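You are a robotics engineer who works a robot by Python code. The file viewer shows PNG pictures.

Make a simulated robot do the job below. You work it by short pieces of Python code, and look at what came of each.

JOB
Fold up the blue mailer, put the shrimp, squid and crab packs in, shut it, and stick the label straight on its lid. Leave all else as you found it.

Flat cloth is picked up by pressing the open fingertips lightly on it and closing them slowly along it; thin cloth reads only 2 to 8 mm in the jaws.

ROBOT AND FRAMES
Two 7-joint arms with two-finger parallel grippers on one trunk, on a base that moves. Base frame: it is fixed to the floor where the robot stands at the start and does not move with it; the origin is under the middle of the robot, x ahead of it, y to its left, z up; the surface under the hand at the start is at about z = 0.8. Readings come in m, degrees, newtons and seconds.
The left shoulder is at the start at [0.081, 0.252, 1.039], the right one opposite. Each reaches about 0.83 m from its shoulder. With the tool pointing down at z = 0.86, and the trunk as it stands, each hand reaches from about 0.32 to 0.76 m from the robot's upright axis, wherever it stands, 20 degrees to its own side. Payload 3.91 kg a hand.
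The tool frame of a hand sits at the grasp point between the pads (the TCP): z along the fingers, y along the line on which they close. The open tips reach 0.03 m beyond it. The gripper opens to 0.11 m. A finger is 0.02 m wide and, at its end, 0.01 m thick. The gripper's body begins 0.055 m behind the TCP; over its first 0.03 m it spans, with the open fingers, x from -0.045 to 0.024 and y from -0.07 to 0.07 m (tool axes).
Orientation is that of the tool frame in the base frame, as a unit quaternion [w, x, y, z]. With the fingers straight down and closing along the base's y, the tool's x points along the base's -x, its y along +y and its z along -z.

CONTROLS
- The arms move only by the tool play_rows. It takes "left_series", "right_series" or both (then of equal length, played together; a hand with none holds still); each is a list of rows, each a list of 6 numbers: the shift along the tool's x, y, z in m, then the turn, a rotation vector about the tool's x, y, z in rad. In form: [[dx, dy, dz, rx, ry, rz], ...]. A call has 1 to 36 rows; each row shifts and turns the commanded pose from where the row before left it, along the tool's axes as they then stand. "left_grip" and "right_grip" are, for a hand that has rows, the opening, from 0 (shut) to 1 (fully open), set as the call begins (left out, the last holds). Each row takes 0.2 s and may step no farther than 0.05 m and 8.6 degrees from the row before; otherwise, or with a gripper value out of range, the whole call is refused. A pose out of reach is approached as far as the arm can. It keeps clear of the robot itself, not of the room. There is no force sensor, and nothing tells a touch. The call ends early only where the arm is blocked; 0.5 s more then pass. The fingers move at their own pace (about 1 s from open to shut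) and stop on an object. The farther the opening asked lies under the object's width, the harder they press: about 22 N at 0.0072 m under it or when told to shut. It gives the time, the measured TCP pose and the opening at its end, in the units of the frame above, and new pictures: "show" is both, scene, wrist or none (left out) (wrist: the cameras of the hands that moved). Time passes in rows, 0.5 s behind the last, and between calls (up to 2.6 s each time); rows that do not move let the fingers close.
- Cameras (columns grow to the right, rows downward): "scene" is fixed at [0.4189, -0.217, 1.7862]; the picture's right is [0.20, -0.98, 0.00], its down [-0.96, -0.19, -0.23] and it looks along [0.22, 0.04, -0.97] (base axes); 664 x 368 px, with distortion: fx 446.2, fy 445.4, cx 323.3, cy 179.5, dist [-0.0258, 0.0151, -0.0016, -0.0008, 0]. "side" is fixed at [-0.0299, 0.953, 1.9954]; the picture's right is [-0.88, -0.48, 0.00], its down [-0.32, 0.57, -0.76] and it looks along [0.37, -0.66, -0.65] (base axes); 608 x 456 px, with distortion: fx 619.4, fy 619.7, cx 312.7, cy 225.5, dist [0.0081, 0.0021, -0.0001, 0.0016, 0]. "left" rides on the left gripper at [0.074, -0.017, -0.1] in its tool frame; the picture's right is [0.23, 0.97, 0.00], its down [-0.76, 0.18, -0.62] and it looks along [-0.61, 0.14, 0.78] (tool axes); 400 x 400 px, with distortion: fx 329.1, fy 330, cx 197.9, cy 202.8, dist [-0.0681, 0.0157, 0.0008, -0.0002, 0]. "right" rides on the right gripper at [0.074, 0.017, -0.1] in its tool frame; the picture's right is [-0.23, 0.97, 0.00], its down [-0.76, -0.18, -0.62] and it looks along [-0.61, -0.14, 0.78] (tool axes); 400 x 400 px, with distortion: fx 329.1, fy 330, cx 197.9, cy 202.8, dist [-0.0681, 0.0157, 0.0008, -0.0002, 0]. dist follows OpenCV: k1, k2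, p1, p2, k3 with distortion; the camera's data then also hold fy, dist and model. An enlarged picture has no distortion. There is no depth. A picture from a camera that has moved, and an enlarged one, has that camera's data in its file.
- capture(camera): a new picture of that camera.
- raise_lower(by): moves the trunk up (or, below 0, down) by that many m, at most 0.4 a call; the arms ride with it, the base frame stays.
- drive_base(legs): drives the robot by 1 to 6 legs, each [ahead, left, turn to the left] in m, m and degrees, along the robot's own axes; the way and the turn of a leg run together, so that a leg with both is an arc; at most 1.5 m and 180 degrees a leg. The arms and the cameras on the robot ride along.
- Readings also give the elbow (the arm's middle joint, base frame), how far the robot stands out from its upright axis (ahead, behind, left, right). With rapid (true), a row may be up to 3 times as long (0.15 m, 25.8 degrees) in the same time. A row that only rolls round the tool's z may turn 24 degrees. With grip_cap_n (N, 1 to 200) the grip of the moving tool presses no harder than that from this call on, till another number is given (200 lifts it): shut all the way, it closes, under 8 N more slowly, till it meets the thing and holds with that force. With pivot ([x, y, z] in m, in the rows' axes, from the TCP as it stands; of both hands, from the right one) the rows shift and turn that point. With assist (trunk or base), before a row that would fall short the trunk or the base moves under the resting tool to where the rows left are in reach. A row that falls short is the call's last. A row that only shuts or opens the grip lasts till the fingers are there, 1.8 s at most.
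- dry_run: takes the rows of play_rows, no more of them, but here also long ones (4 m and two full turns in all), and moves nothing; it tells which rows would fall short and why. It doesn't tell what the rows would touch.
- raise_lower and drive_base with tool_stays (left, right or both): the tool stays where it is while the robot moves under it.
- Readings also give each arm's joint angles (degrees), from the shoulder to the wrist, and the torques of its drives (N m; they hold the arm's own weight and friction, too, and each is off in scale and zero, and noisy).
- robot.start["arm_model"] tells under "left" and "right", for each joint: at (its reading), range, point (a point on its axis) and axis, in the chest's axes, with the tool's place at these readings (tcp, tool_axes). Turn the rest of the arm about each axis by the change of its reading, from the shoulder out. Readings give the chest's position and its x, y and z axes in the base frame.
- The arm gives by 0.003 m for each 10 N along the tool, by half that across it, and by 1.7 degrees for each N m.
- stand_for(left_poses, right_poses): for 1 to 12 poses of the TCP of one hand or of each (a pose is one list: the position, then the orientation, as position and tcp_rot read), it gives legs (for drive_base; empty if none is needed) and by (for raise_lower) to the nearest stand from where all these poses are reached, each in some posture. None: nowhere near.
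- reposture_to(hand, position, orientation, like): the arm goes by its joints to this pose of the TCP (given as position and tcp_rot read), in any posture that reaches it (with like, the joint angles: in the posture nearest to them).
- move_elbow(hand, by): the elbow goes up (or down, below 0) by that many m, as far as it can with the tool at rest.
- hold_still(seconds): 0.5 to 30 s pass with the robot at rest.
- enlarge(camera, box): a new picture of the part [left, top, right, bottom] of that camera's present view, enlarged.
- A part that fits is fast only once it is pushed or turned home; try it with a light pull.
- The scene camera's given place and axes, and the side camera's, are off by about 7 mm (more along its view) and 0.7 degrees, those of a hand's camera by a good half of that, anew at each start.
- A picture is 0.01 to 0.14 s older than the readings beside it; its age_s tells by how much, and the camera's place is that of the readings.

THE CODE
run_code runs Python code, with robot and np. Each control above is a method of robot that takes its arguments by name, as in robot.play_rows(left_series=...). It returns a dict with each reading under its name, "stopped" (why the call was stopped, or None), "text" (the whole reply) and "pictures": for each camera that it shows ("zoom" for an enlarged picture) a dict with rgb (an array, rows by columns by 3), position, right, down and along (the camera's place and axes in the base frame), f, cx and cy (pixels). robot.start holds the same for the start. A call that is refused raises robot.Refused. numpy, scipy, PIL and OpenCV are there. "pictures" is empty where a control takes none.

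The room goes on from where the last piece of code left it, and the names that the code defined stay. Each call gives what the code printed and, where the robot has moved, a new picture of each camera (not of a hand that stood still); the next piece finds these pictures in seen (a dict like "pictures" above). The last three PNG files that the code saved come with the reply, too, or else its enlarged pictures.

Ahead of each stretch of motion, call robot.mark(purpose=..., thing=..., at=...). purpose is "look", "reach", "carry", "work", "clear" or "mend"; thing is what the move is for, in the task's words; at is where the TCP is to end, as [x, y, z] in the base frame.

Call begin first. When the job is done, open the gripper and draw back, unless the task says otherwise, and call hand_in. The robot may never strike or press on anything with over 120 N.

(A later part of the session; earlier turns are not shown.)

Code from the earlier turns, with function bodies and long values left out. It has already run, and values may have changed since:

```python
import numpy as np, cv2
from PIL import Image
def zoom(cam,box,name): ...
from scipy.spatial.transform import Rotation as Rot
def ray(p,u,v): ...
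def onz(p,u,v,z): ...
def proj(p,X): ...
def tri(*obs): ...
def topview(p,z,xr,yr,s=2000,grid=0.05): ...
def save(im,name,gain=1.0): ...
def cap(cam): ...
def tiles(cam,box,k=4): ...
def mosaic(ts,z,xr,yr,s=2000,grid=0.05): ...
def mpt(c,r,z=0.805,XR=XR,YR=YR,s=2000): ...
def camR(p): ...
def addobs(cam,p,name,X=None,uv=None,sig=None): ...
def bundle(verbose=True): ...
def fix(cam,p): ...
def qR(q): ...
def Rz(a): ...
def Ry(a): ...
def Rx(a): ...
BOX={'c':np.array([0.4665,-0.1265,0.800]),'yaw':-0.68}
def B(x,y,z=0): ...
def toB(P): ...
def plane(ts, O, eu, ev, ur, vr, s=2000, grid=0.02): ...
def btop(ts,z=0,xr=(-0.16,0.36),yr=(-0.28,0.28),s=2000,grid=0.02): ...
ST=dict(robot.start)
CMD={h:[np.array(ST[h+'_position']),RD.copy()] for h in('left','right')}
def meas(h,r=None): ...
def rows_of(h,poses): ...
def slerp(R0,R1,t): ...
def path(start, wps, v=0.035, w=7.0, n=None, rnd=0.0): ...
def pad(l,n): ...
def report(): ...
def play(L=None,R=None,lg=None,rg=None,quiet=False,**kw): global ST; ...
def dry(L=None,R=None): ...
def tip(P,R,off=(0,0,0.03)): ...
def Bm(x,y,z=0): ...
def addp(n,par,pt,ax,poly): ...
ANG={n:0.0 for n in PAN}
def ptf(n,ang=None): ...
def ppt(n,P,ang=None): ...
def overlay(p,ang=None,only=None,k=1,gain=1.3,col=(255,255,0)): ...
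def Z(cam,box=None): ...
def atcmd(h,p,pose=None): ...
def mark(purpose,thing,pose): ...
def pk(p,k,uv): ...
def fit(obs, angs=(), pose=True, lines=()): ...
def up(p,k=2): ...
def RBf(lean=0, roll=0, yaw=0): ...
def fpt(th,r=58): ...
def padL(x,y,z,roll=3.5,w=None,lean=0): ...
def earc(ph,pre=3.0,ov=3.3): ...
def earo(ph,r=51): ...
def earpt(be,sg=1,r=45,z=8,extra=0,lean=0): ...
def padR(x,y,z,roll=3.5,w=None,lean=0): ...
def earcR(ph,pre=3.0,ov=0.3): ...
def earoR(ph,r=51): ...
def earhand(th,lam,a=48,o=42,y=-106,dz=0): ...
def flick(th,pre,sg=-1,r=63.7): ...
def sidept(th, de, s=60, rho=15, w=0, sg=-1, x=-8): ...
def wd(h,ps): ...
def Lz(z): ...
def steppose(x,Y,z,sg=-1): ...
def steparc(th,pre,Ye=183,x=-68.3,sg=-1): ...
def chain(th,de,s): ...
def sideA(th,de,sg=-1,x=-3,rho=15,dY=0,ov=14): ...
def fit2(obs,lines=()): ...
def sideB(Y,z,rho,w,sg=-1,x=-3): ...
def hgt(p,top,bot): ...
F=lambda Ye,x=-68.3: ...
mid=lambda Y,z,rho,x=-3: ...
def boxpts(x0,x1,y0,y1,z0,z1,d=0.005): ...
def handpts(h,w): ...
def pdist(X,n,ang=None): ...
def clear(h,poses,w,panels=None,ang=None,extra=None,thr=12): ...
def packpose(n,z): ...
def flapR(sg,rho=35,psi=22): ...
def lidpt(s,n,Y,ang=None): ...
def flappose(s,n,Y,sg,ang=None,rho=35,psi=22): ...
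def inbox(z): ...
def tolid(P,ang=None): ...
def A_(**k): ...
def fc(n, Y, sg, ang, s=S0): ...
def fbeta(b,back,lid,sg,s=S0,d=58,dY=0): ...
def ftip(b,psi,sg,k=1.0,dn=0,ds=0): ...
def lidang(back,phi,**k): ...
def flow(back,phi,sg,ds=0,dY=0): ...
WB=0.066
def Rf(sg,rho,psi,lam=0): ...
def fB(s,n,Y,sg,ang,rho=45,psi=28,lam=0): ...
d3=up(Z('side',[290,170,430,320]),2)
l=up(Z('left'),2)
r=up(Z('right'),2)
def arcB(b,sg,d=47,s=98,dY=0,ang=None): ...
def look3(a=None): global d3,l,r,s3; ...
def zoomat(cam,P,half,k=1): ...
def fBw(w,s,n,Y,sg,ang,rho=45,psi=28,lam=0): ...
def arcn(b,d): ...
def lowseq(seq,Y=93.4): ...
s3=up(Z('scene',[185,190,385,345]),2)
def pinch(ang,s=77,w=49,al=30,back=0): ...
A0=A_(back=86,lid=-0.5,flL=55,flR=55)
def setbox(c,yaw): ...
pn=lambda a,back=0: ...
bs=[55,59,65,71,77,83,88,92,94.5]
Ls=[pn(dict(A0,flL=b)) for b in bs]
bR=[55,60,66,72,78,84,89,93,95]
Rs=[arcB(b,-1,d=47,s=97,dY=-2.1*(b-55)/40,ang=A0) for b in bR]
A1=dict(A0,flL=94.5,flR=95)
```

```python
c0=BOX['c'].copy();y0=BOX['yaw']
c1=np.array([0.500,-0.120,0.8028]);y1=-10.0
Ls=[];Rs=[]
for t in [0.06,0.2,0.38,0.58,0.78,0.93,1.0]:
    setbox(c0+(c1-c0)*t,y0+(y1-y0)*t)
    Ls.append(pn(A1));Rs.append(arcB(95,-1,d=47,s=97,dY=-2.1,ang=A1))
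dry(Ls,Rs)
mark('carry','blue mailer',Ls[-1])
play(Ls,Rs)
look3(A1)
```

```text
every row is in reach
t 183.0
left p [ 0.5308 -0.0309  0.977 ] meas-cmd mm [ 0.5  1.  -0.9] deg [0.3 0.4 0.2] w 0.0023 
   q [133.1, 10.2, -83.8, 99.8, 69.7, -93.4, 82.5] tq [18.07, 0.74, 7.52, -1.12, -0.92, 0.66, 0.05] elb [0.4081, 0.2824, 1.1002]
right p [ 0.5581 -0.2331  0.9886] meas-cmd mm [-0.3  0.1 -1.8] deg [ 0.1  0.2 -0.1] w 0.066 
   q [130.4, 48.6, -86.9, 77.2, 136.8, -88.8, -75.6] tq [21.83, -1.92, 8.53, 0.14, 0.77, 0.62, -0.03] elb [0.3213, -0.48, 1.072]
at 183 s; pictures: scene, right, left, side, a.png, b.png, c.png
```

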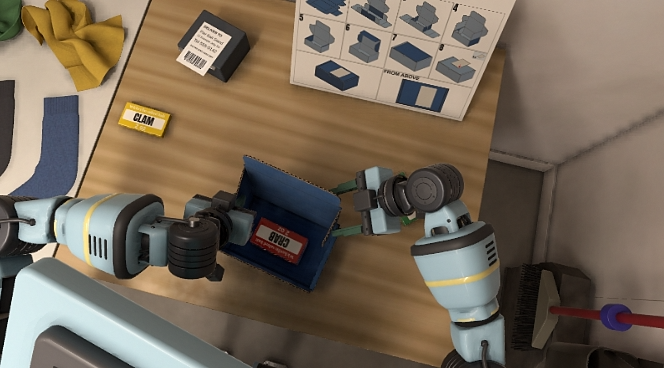

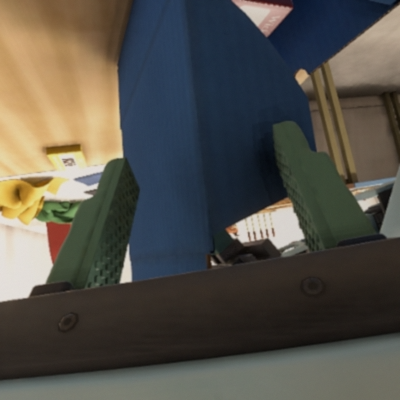

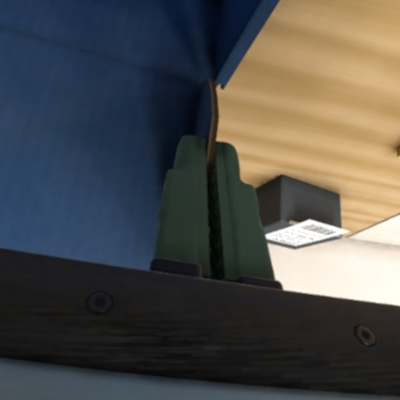

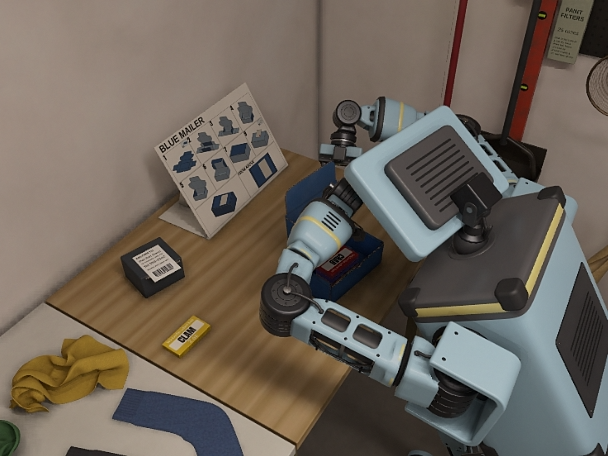

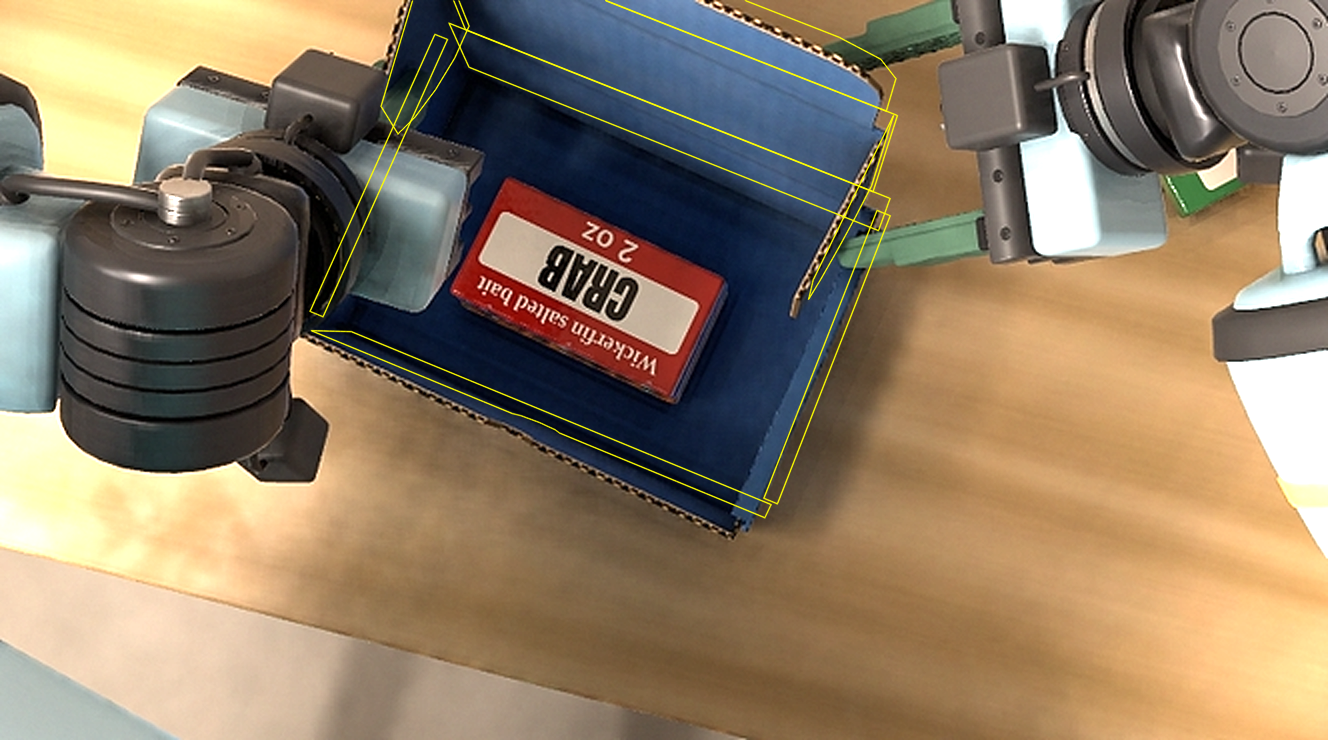

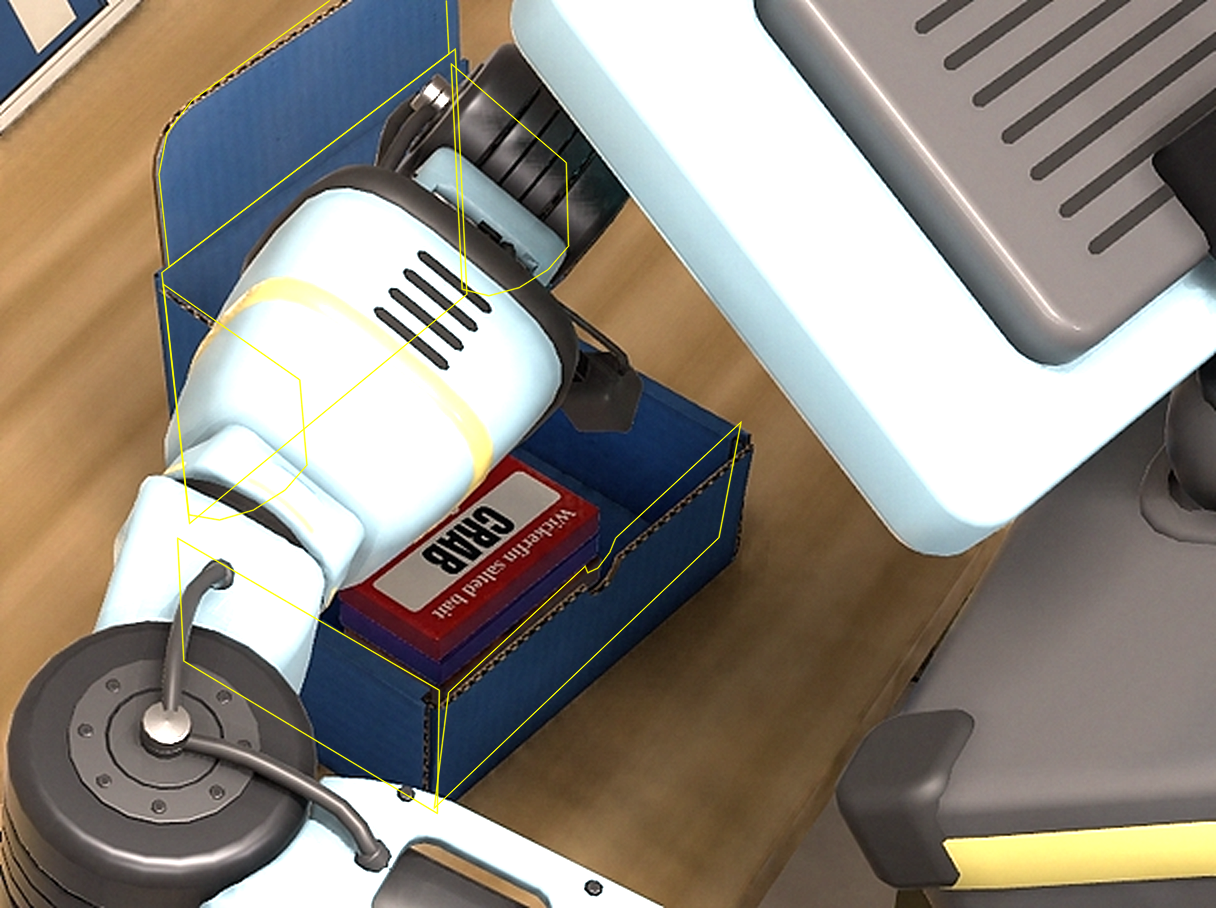

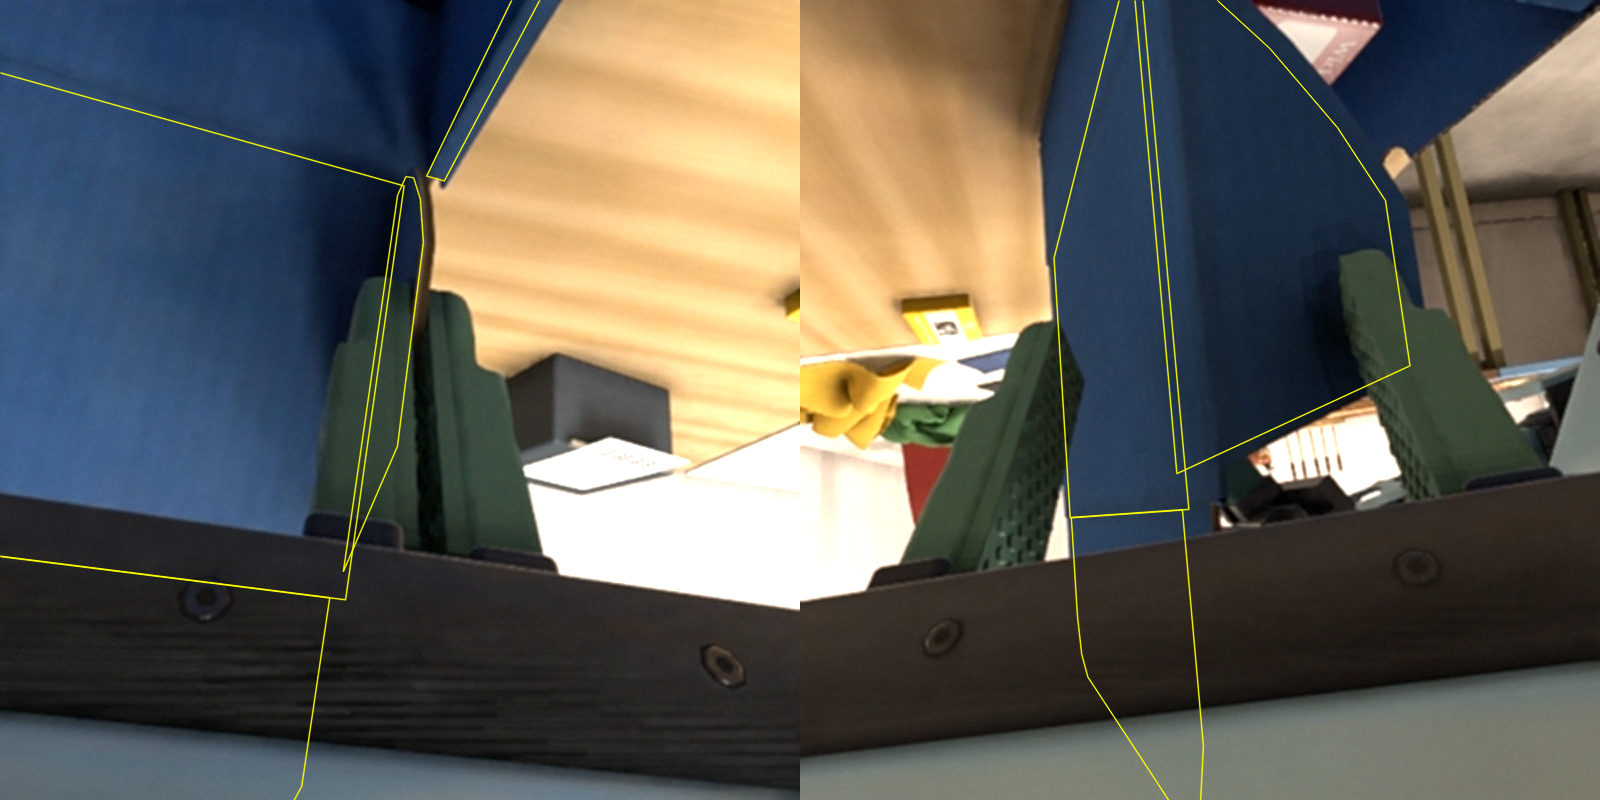

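```python
ANG.update(A1)
obs=[(s3,(735,537),'front',(-143.5,-105.5,-1.35)),(s3,(793,316),'flR',(249,-162.7,-1.35)),(s3,(877,128),'flR',(272,-97.3,-1.35)),
(d3,(440,703),'front',(-143.5,105.5,-1.35)),(d3,(750,447),'front',(-143.5,-105.5,-1.35))]
lines=[(s3,(400,381),'front',(-143.5,-105.5,-1.35),(-143.5,105.5,-1.35)),(s3,(650,497),'front',(-143.5,-105.5,-1.35),(-143.5,105.5,-1.35)),
(s3,(760,22),'tuck',(348.5,-70,-1.35),(348.5,70,-1.35)),(d3,(250,57),'tuck',(348.5,-70,-1.35),(348.5,70,-1.35))]
fit(obs,['flR','lid'],True,lines)
SB=[195,135,395,310];DB=[280,150,420,310]
def look3(a=None,side=True):
    global s3,d3,l,r
    s3=up(Z('scene',SB),2);Image.fromarray(overlay(s3,a,gain=1.7,only=['front','back','lid','flL','flR','tuck','rollL','rollR'])).save('a.png')
    d3=up(Z('side',DB),2);Image.fromarray(overlay(d3,a,gain=2.0,only=['front','lid','flL','flR','tuck','outL'])).save('b.png')
    l=up(Z('left'),2);r=up(Z('right'),2);Image.fromarray(np.hstack([overlay(l,a,gain=1.6,only=['flL','rollL','lid','tuck','front']),overlay(r,a,gain=1.6,only=['flR','rollR','lid','tuck','front'])])).save('c.png')
look3()
print(np.round(tolid(CMD['right'][0]+CMD['right'][1]@np.array([-0.010,WB/2,0.029]),ANG),1))
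print(np.round(tolid(CMD['right'][0]+CMD['right'][1]@np.array([-0.010,-WB/2,0.029]),ANG),1))
for b in [94.5,96,97,98,99]:
    p,R=pn(A_(flL=b));print(b,np.round((p-CMD['left'][0])*1000,1),np.round(np.degrees(Rot.from_matrix(R@CMD['left'][1].T).as_rotvec()),1))
```

```text
box [ 0.4949 -0.1124  0.8028] -12.53 {'flR': np.float64(92.2), 'lid': np.float64(-0.9)} res [ 0.1  1.5  0.   6.2 -1.6  0.5 -3.3 -1.7 -0.6 -0.6  1.8 -1.7 -0.2 -0.5  0.4  0.  -0.3 -0.4 -2.1]
[ 97.6  36.9 -97.1]
[102.4 -19.7 -63.6]
94.5 [-0.6  6.   0.4] [ 0.1  0.4 -2.5]
96 [-0.8  4.3  0.4] [ 0.2  0.4 -1. ]
97 [-0.9  3.1  0.4] [ 0.3  0.4 -0. ]
98 [-1.   1.9  0.4] [0.4 0.3 1. ]
99 [-1.1  0.8  0.4] [0.4 0.3 2. ]
at 183 s; pictures: a.png, b.png, c.png
```

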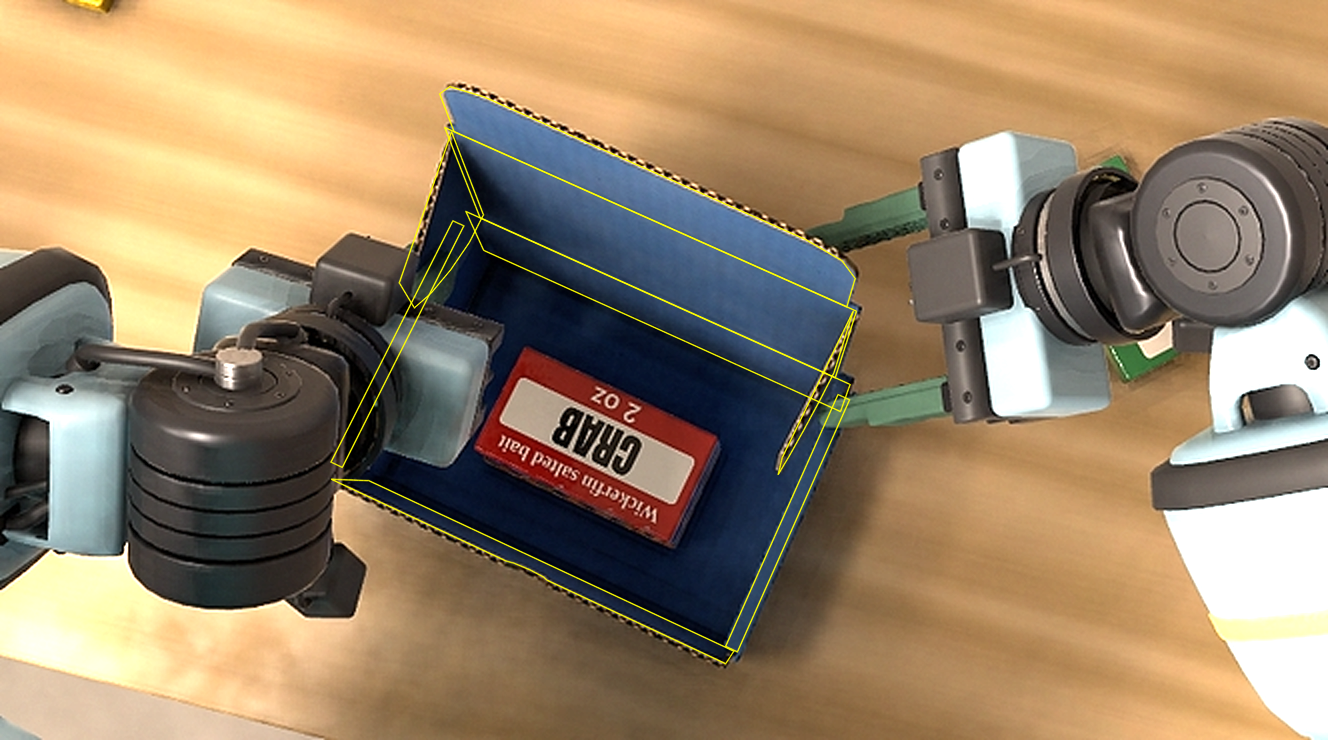

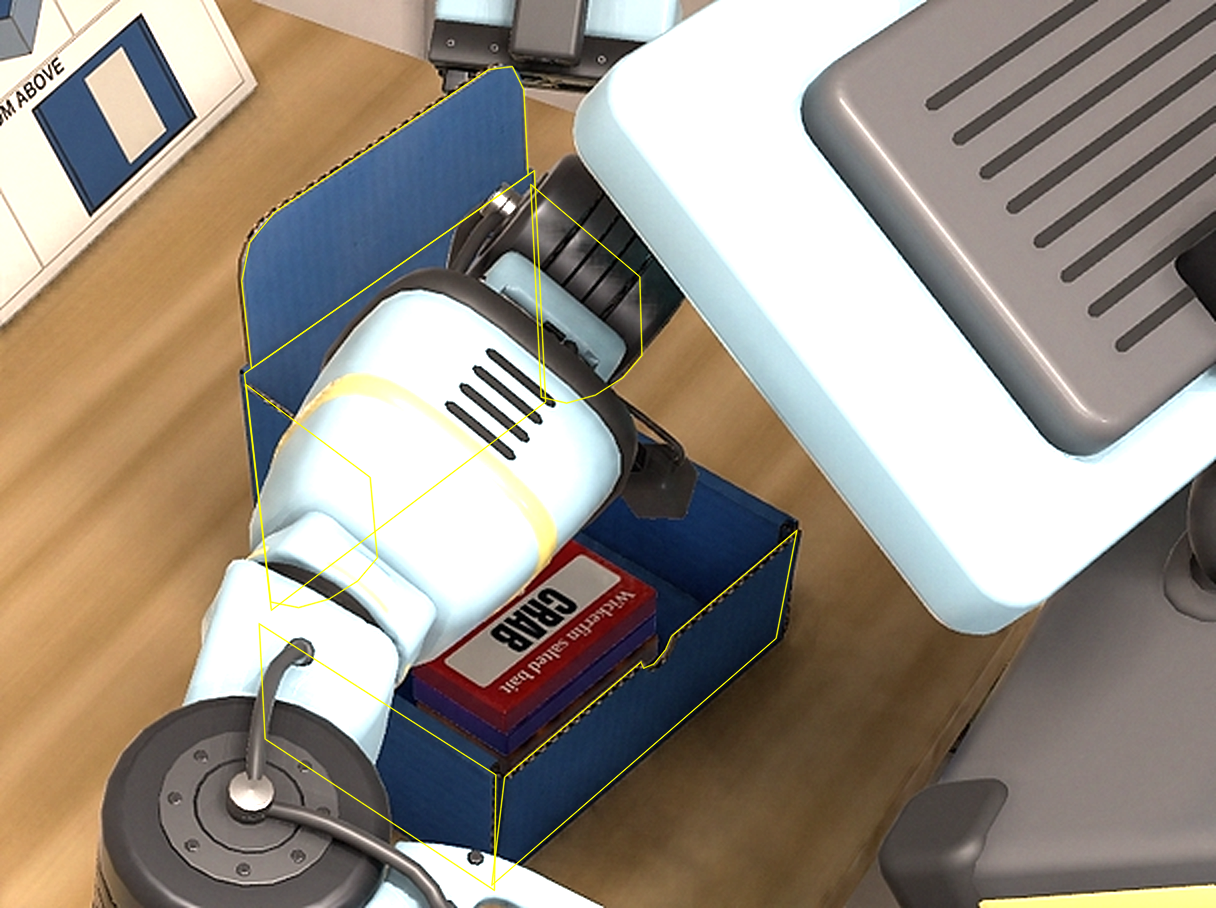

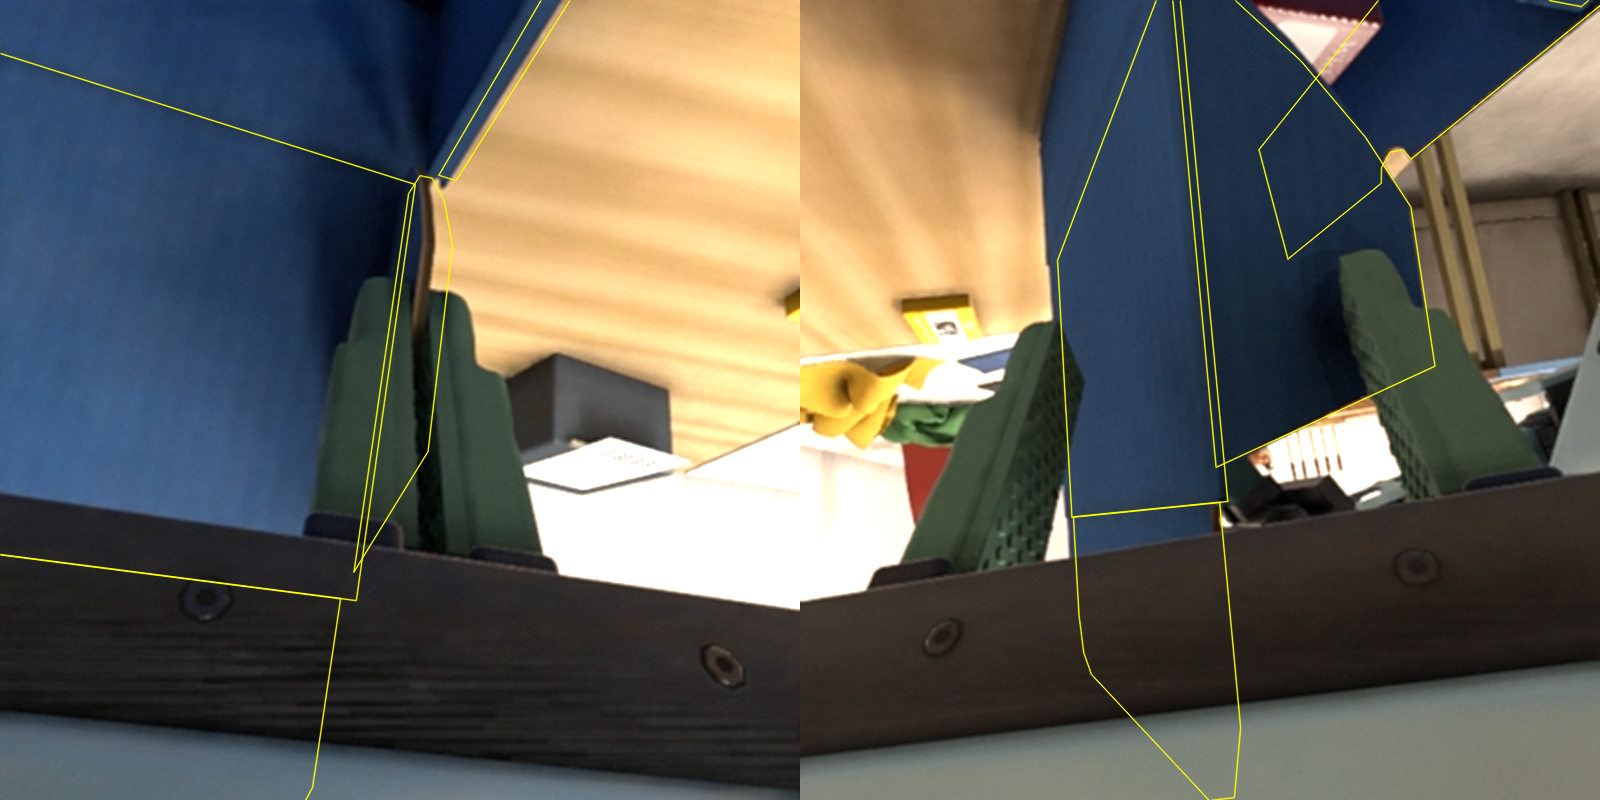

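```python
setbox(np.array([0.4958,-0.1152,0.8028]),-12.53);ANG['flL']=97;ANG['flR']=95;ANG['lid']=-0.6
def stepLid(phi):
    t=(94.6-phi)/(94.6-47)
    a=lidang(86+2*min(1,t*2.5),phi)
    p,R=pn(a);p=p+np.array([0,0,-0.0015*min(1,t*6)])
    return a,(p,R),fB(96.5,38+5*min(1,t*4),94-2*min(1,t*6),-1,a,lam=16*t)
phs=[93,90,86,81,77,74.5]
S=[stepLid(p) for p in phs]
print(np.round((S[0][1][0]-CMD['left'][0])*1000,1),np.round((S[0][2][0]-CMD['right'][0])*1000,1))
Sall=[stepLid(p) for p in phs+[70,64,58,52,47]]
dry([s[1] for s in Sall],[s[2] for s in Sall])
mark('work','blue mailer lid',S[-1][1])
play([s[1] for s in S],[s[2] for s in S])
ANG.update(S[-1][0]);look3()
```

```text
[-3.5  1.1 -1.9] [-4.4  0.1 -1.6]
every row is in reach
t 184.7
left p [ 0.4983 -0.0234  0.9489] meas-cmd mm [ 1.5  0.7 -1.2] deg [-0.  -0.3  0.4] w 0.0023 
   q [132.0, 12.9, -92.5, 119.8, 46.0, -94.4, 101.9] tq [14.2, -0.44, 5.5, -0.06, -0.33, 0.61, 0.02] elb [0.4056, 0.2949, 1.0879]
right p [ 0.5179 -0.2244  0.9757] meas-cmd mm [ 0.4 -1.1 -0.9] deg [ 0.2 -0.   0.2] w 0.066 
   q [129.8, 57.4, -85.9, 95.8, 131.2, -77.7, -70.5] tq [18.14, -1.04, 8.97, -0.2, 0.76, 0.58, -0.09] elb [0.284, -0.517, 1.0622]
at 185 s; pictures: scene, right, left, side, a.png, b.png, c.png
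```

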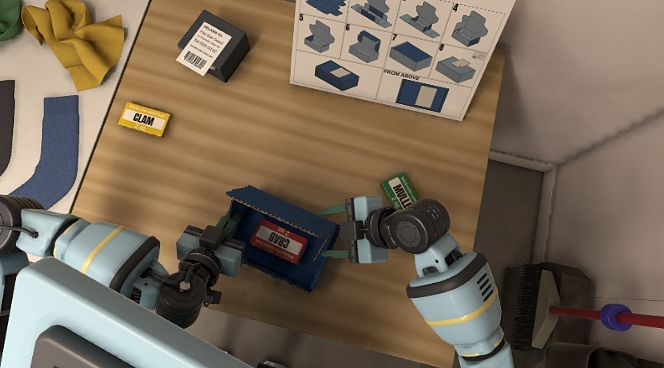

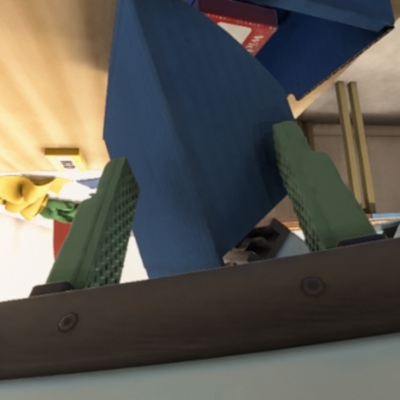

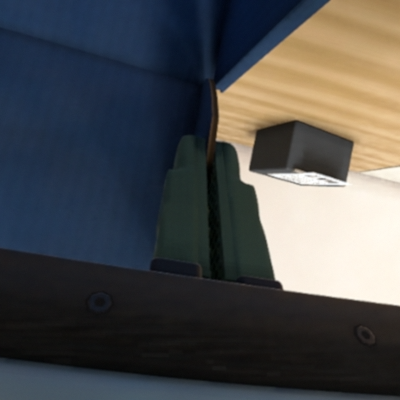

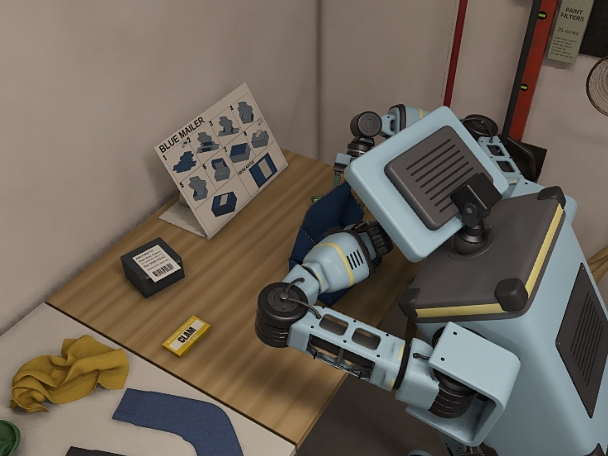

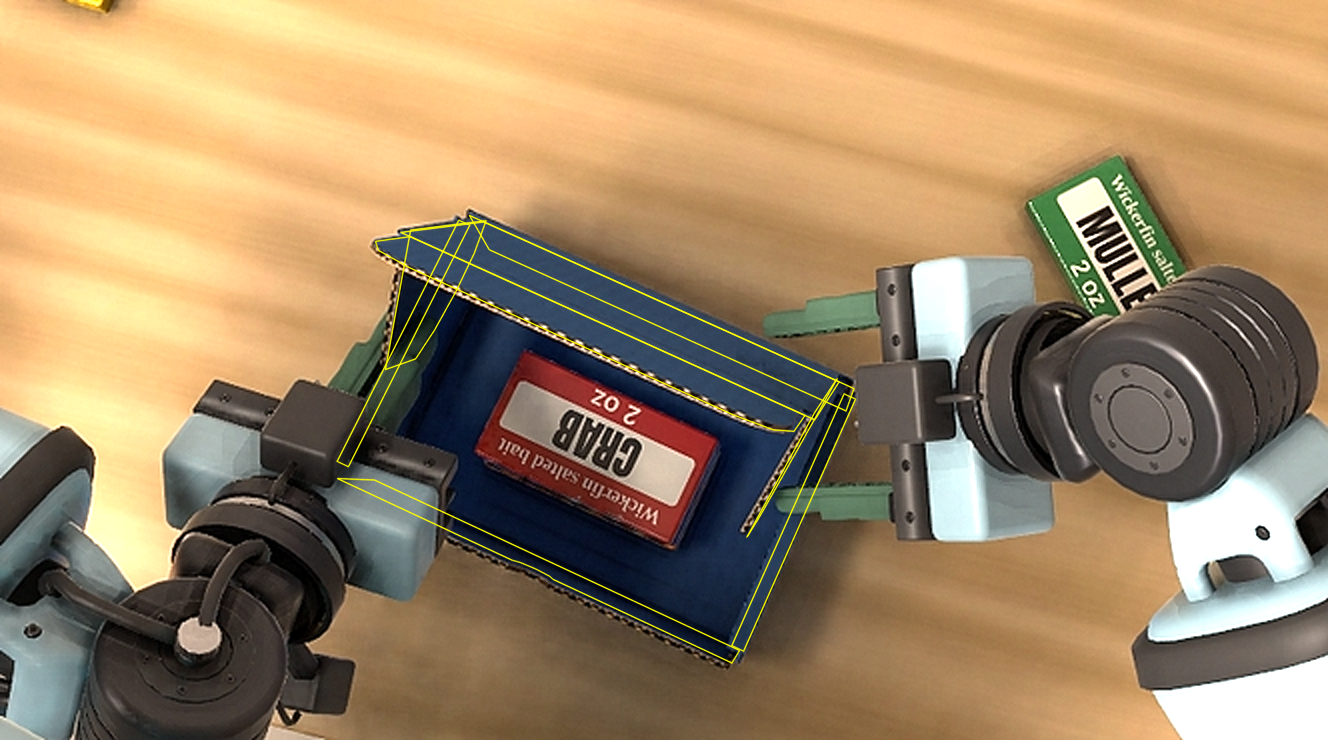

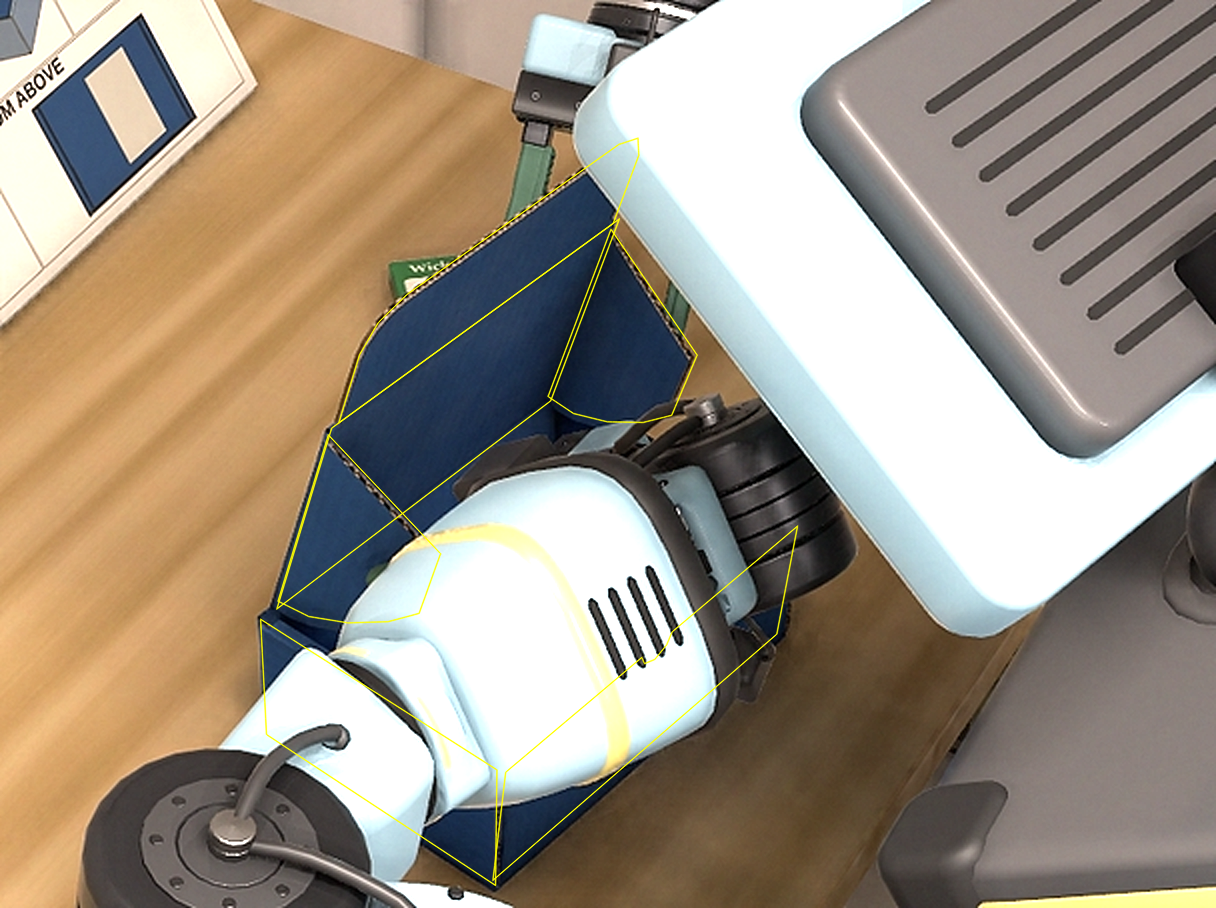

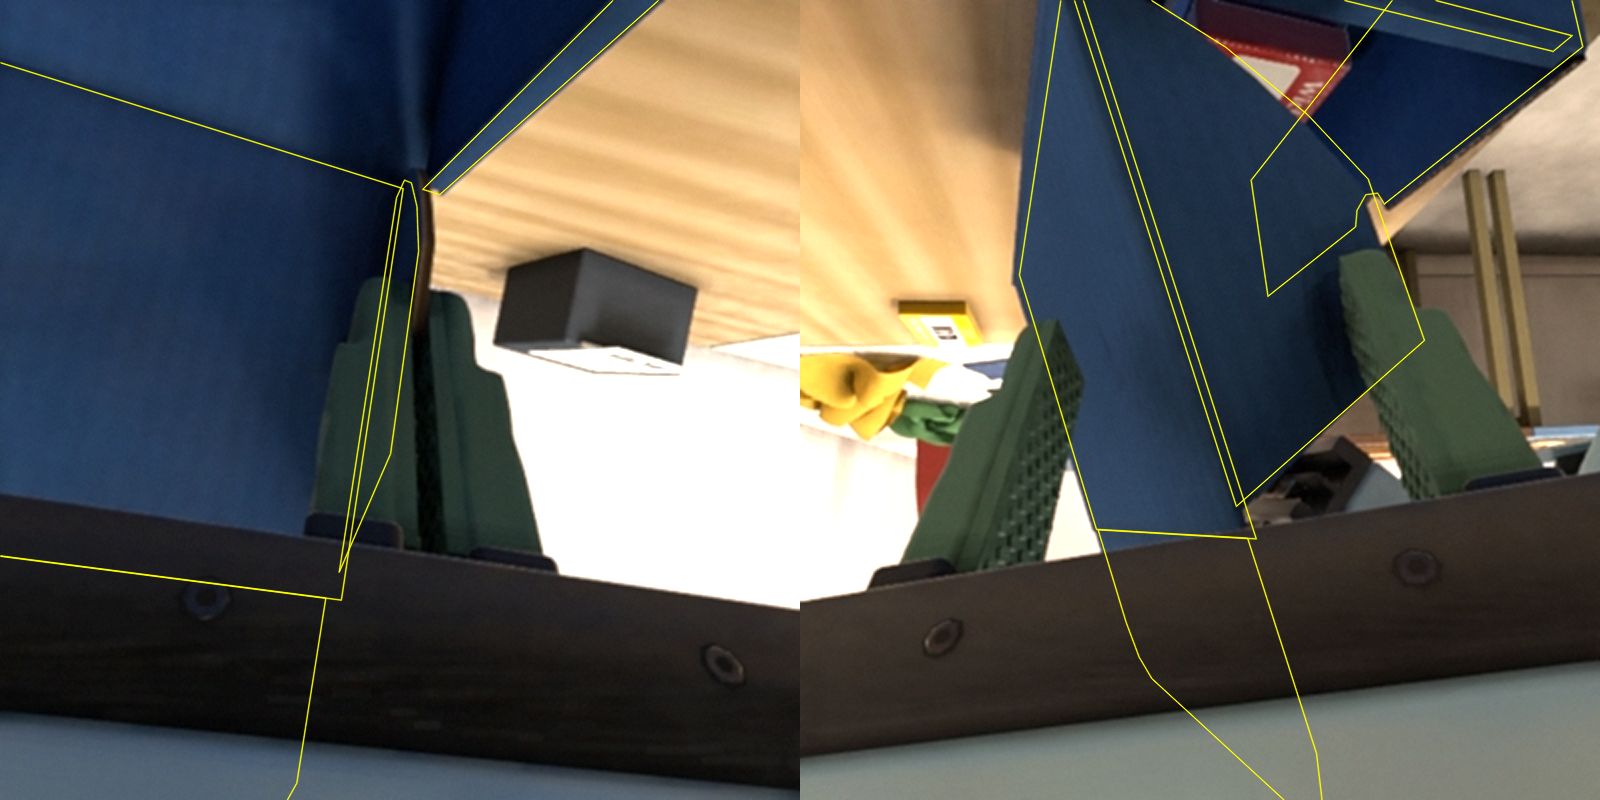

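```python
phs=[72,67,61,55,50,47]
S=[stepLid(p) for p in phs]
clear('left',[s[1] for s in S],0.0025,panels=['front','rollL','outL','inL','tuck','lid'],ang=[s[0] for s in S],thr=15)
D=handpts('left',0.0025)
for s in S:
    P,R=s[1]
    print({k:round(float((P+X@R.T)[:,2].min()),3) for k,X in D.items()},np.round(P-R[:,2]*0.19,3))
clear('right',[s[2] for s in S],WB,panels=['front','rollR','tuck','lid'],ang=[s[0] for s in S],thr=15)
```

```text
0 [2.0, 91.0, 126.0] []
1 [-2.0, 91.0, 119.0] []
2 [-7.0, 91.0, 111.0] []
3 [-10.0, 91.0, 103.0] []
4 [-13.0, 91.0, 96.0] ['f+/rollL 9', 'f+/outL 12', 'f+/inL 9']
5 [-14.0, 91.0, 91.0] ['f+/rollL 5', 'f+/outL 8', 'f+/inL 5', 'f-/rollL 14', 'f-/inL 14']
{'f+': 0.92, 'f-': 0.92, 'body': 0.956, 'wrist': 0.967, 'cam': 0.913} [ 0.341 -0.004  1.058]
{'f+': 0.913, 'f-': 0.914, 'body': 0.942, 'wrist': 0.95, 'cam': 0.893} [ 0.327 -0.     1.036]
{'f+': 0.904, 'f-': 0.905, 'body': 0.924, 'wrist': 0.929, 'cam': 0.869} [0.312 0.003 1.008]
{'f+': 0.896, 'f-': 0.896, 'body': 0.906, 'wrist': 0.907, 'cam': 0.845} [0.3   0.006 0.978]
{'f+': 0.888, 'f-': 0.889, 'body': 0.891, 'wrist': 0.889, 'cam': 0.826} [0.292 0.007 0.952]
{'f+': 0.883, 'f-': 0.884, 'body': 0.881, 'wrist': 0.874, 'cam': 0.814} [0.289 0.008 0.937]
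0 [34.0, -82.0, 149.0] ['f-/lid 13']
1 [27.0, -82.0, 144.0] ['f-/lid 12']
2 [20.0, -82.0, 136.0] ['f-/lid 11']
3 [14.0, -82.0, 128.0] ['f-/lid 9']
4 [10.0, -82.0, 121.0] ['f-/lid 8']
5 [7.0, -82.0, 117.0] ['f-/lid 6']
at 185 s; pictures: none, as the robot has not moved
```

```python
phs=[72.5,68,62.5,57,52,49,48]
S=[stepLid(p) for p in phs]
mark('work','blue mailer lid',S[-1][1])
play([s[1] for s in S],[s[2] for s in S])
ANG.update(S[-1][0]);look3()
```

```text
t 186.5
left p [ 0.4737 -0.0182  0.902 ] meas-cmd mm [0.2 0.8 0.1] deg [-0.1 -0.4  0.3] w 0.0023 
   q [127.7, 7.3, -113.1, 127.6, 9.0, -107.0, 120.5] tq [13.21, 0.8, 5.28, 0.74, -0.52, 0.55, 0.1] elb [0.411, 0.2648, 1.0501]
right p [ 0.4849 -0.2175  0.9437] meas-cmd mm [-0.8 -1.2 -0.3] deg [ 0.1 -0.1  0.3] w 0.066 
   q [127.4, 64.2, -86.1, 110.4, 122.2, -67.7, -69.1] tq [17.24, -1.05, 9.15, -0.24, 0.57, 0.87, -0.08] elb [0.2519, -0.5404, 1.0521]
at 187 s; pictures: scene, right, left, side, a.png, b.png, c.png
```

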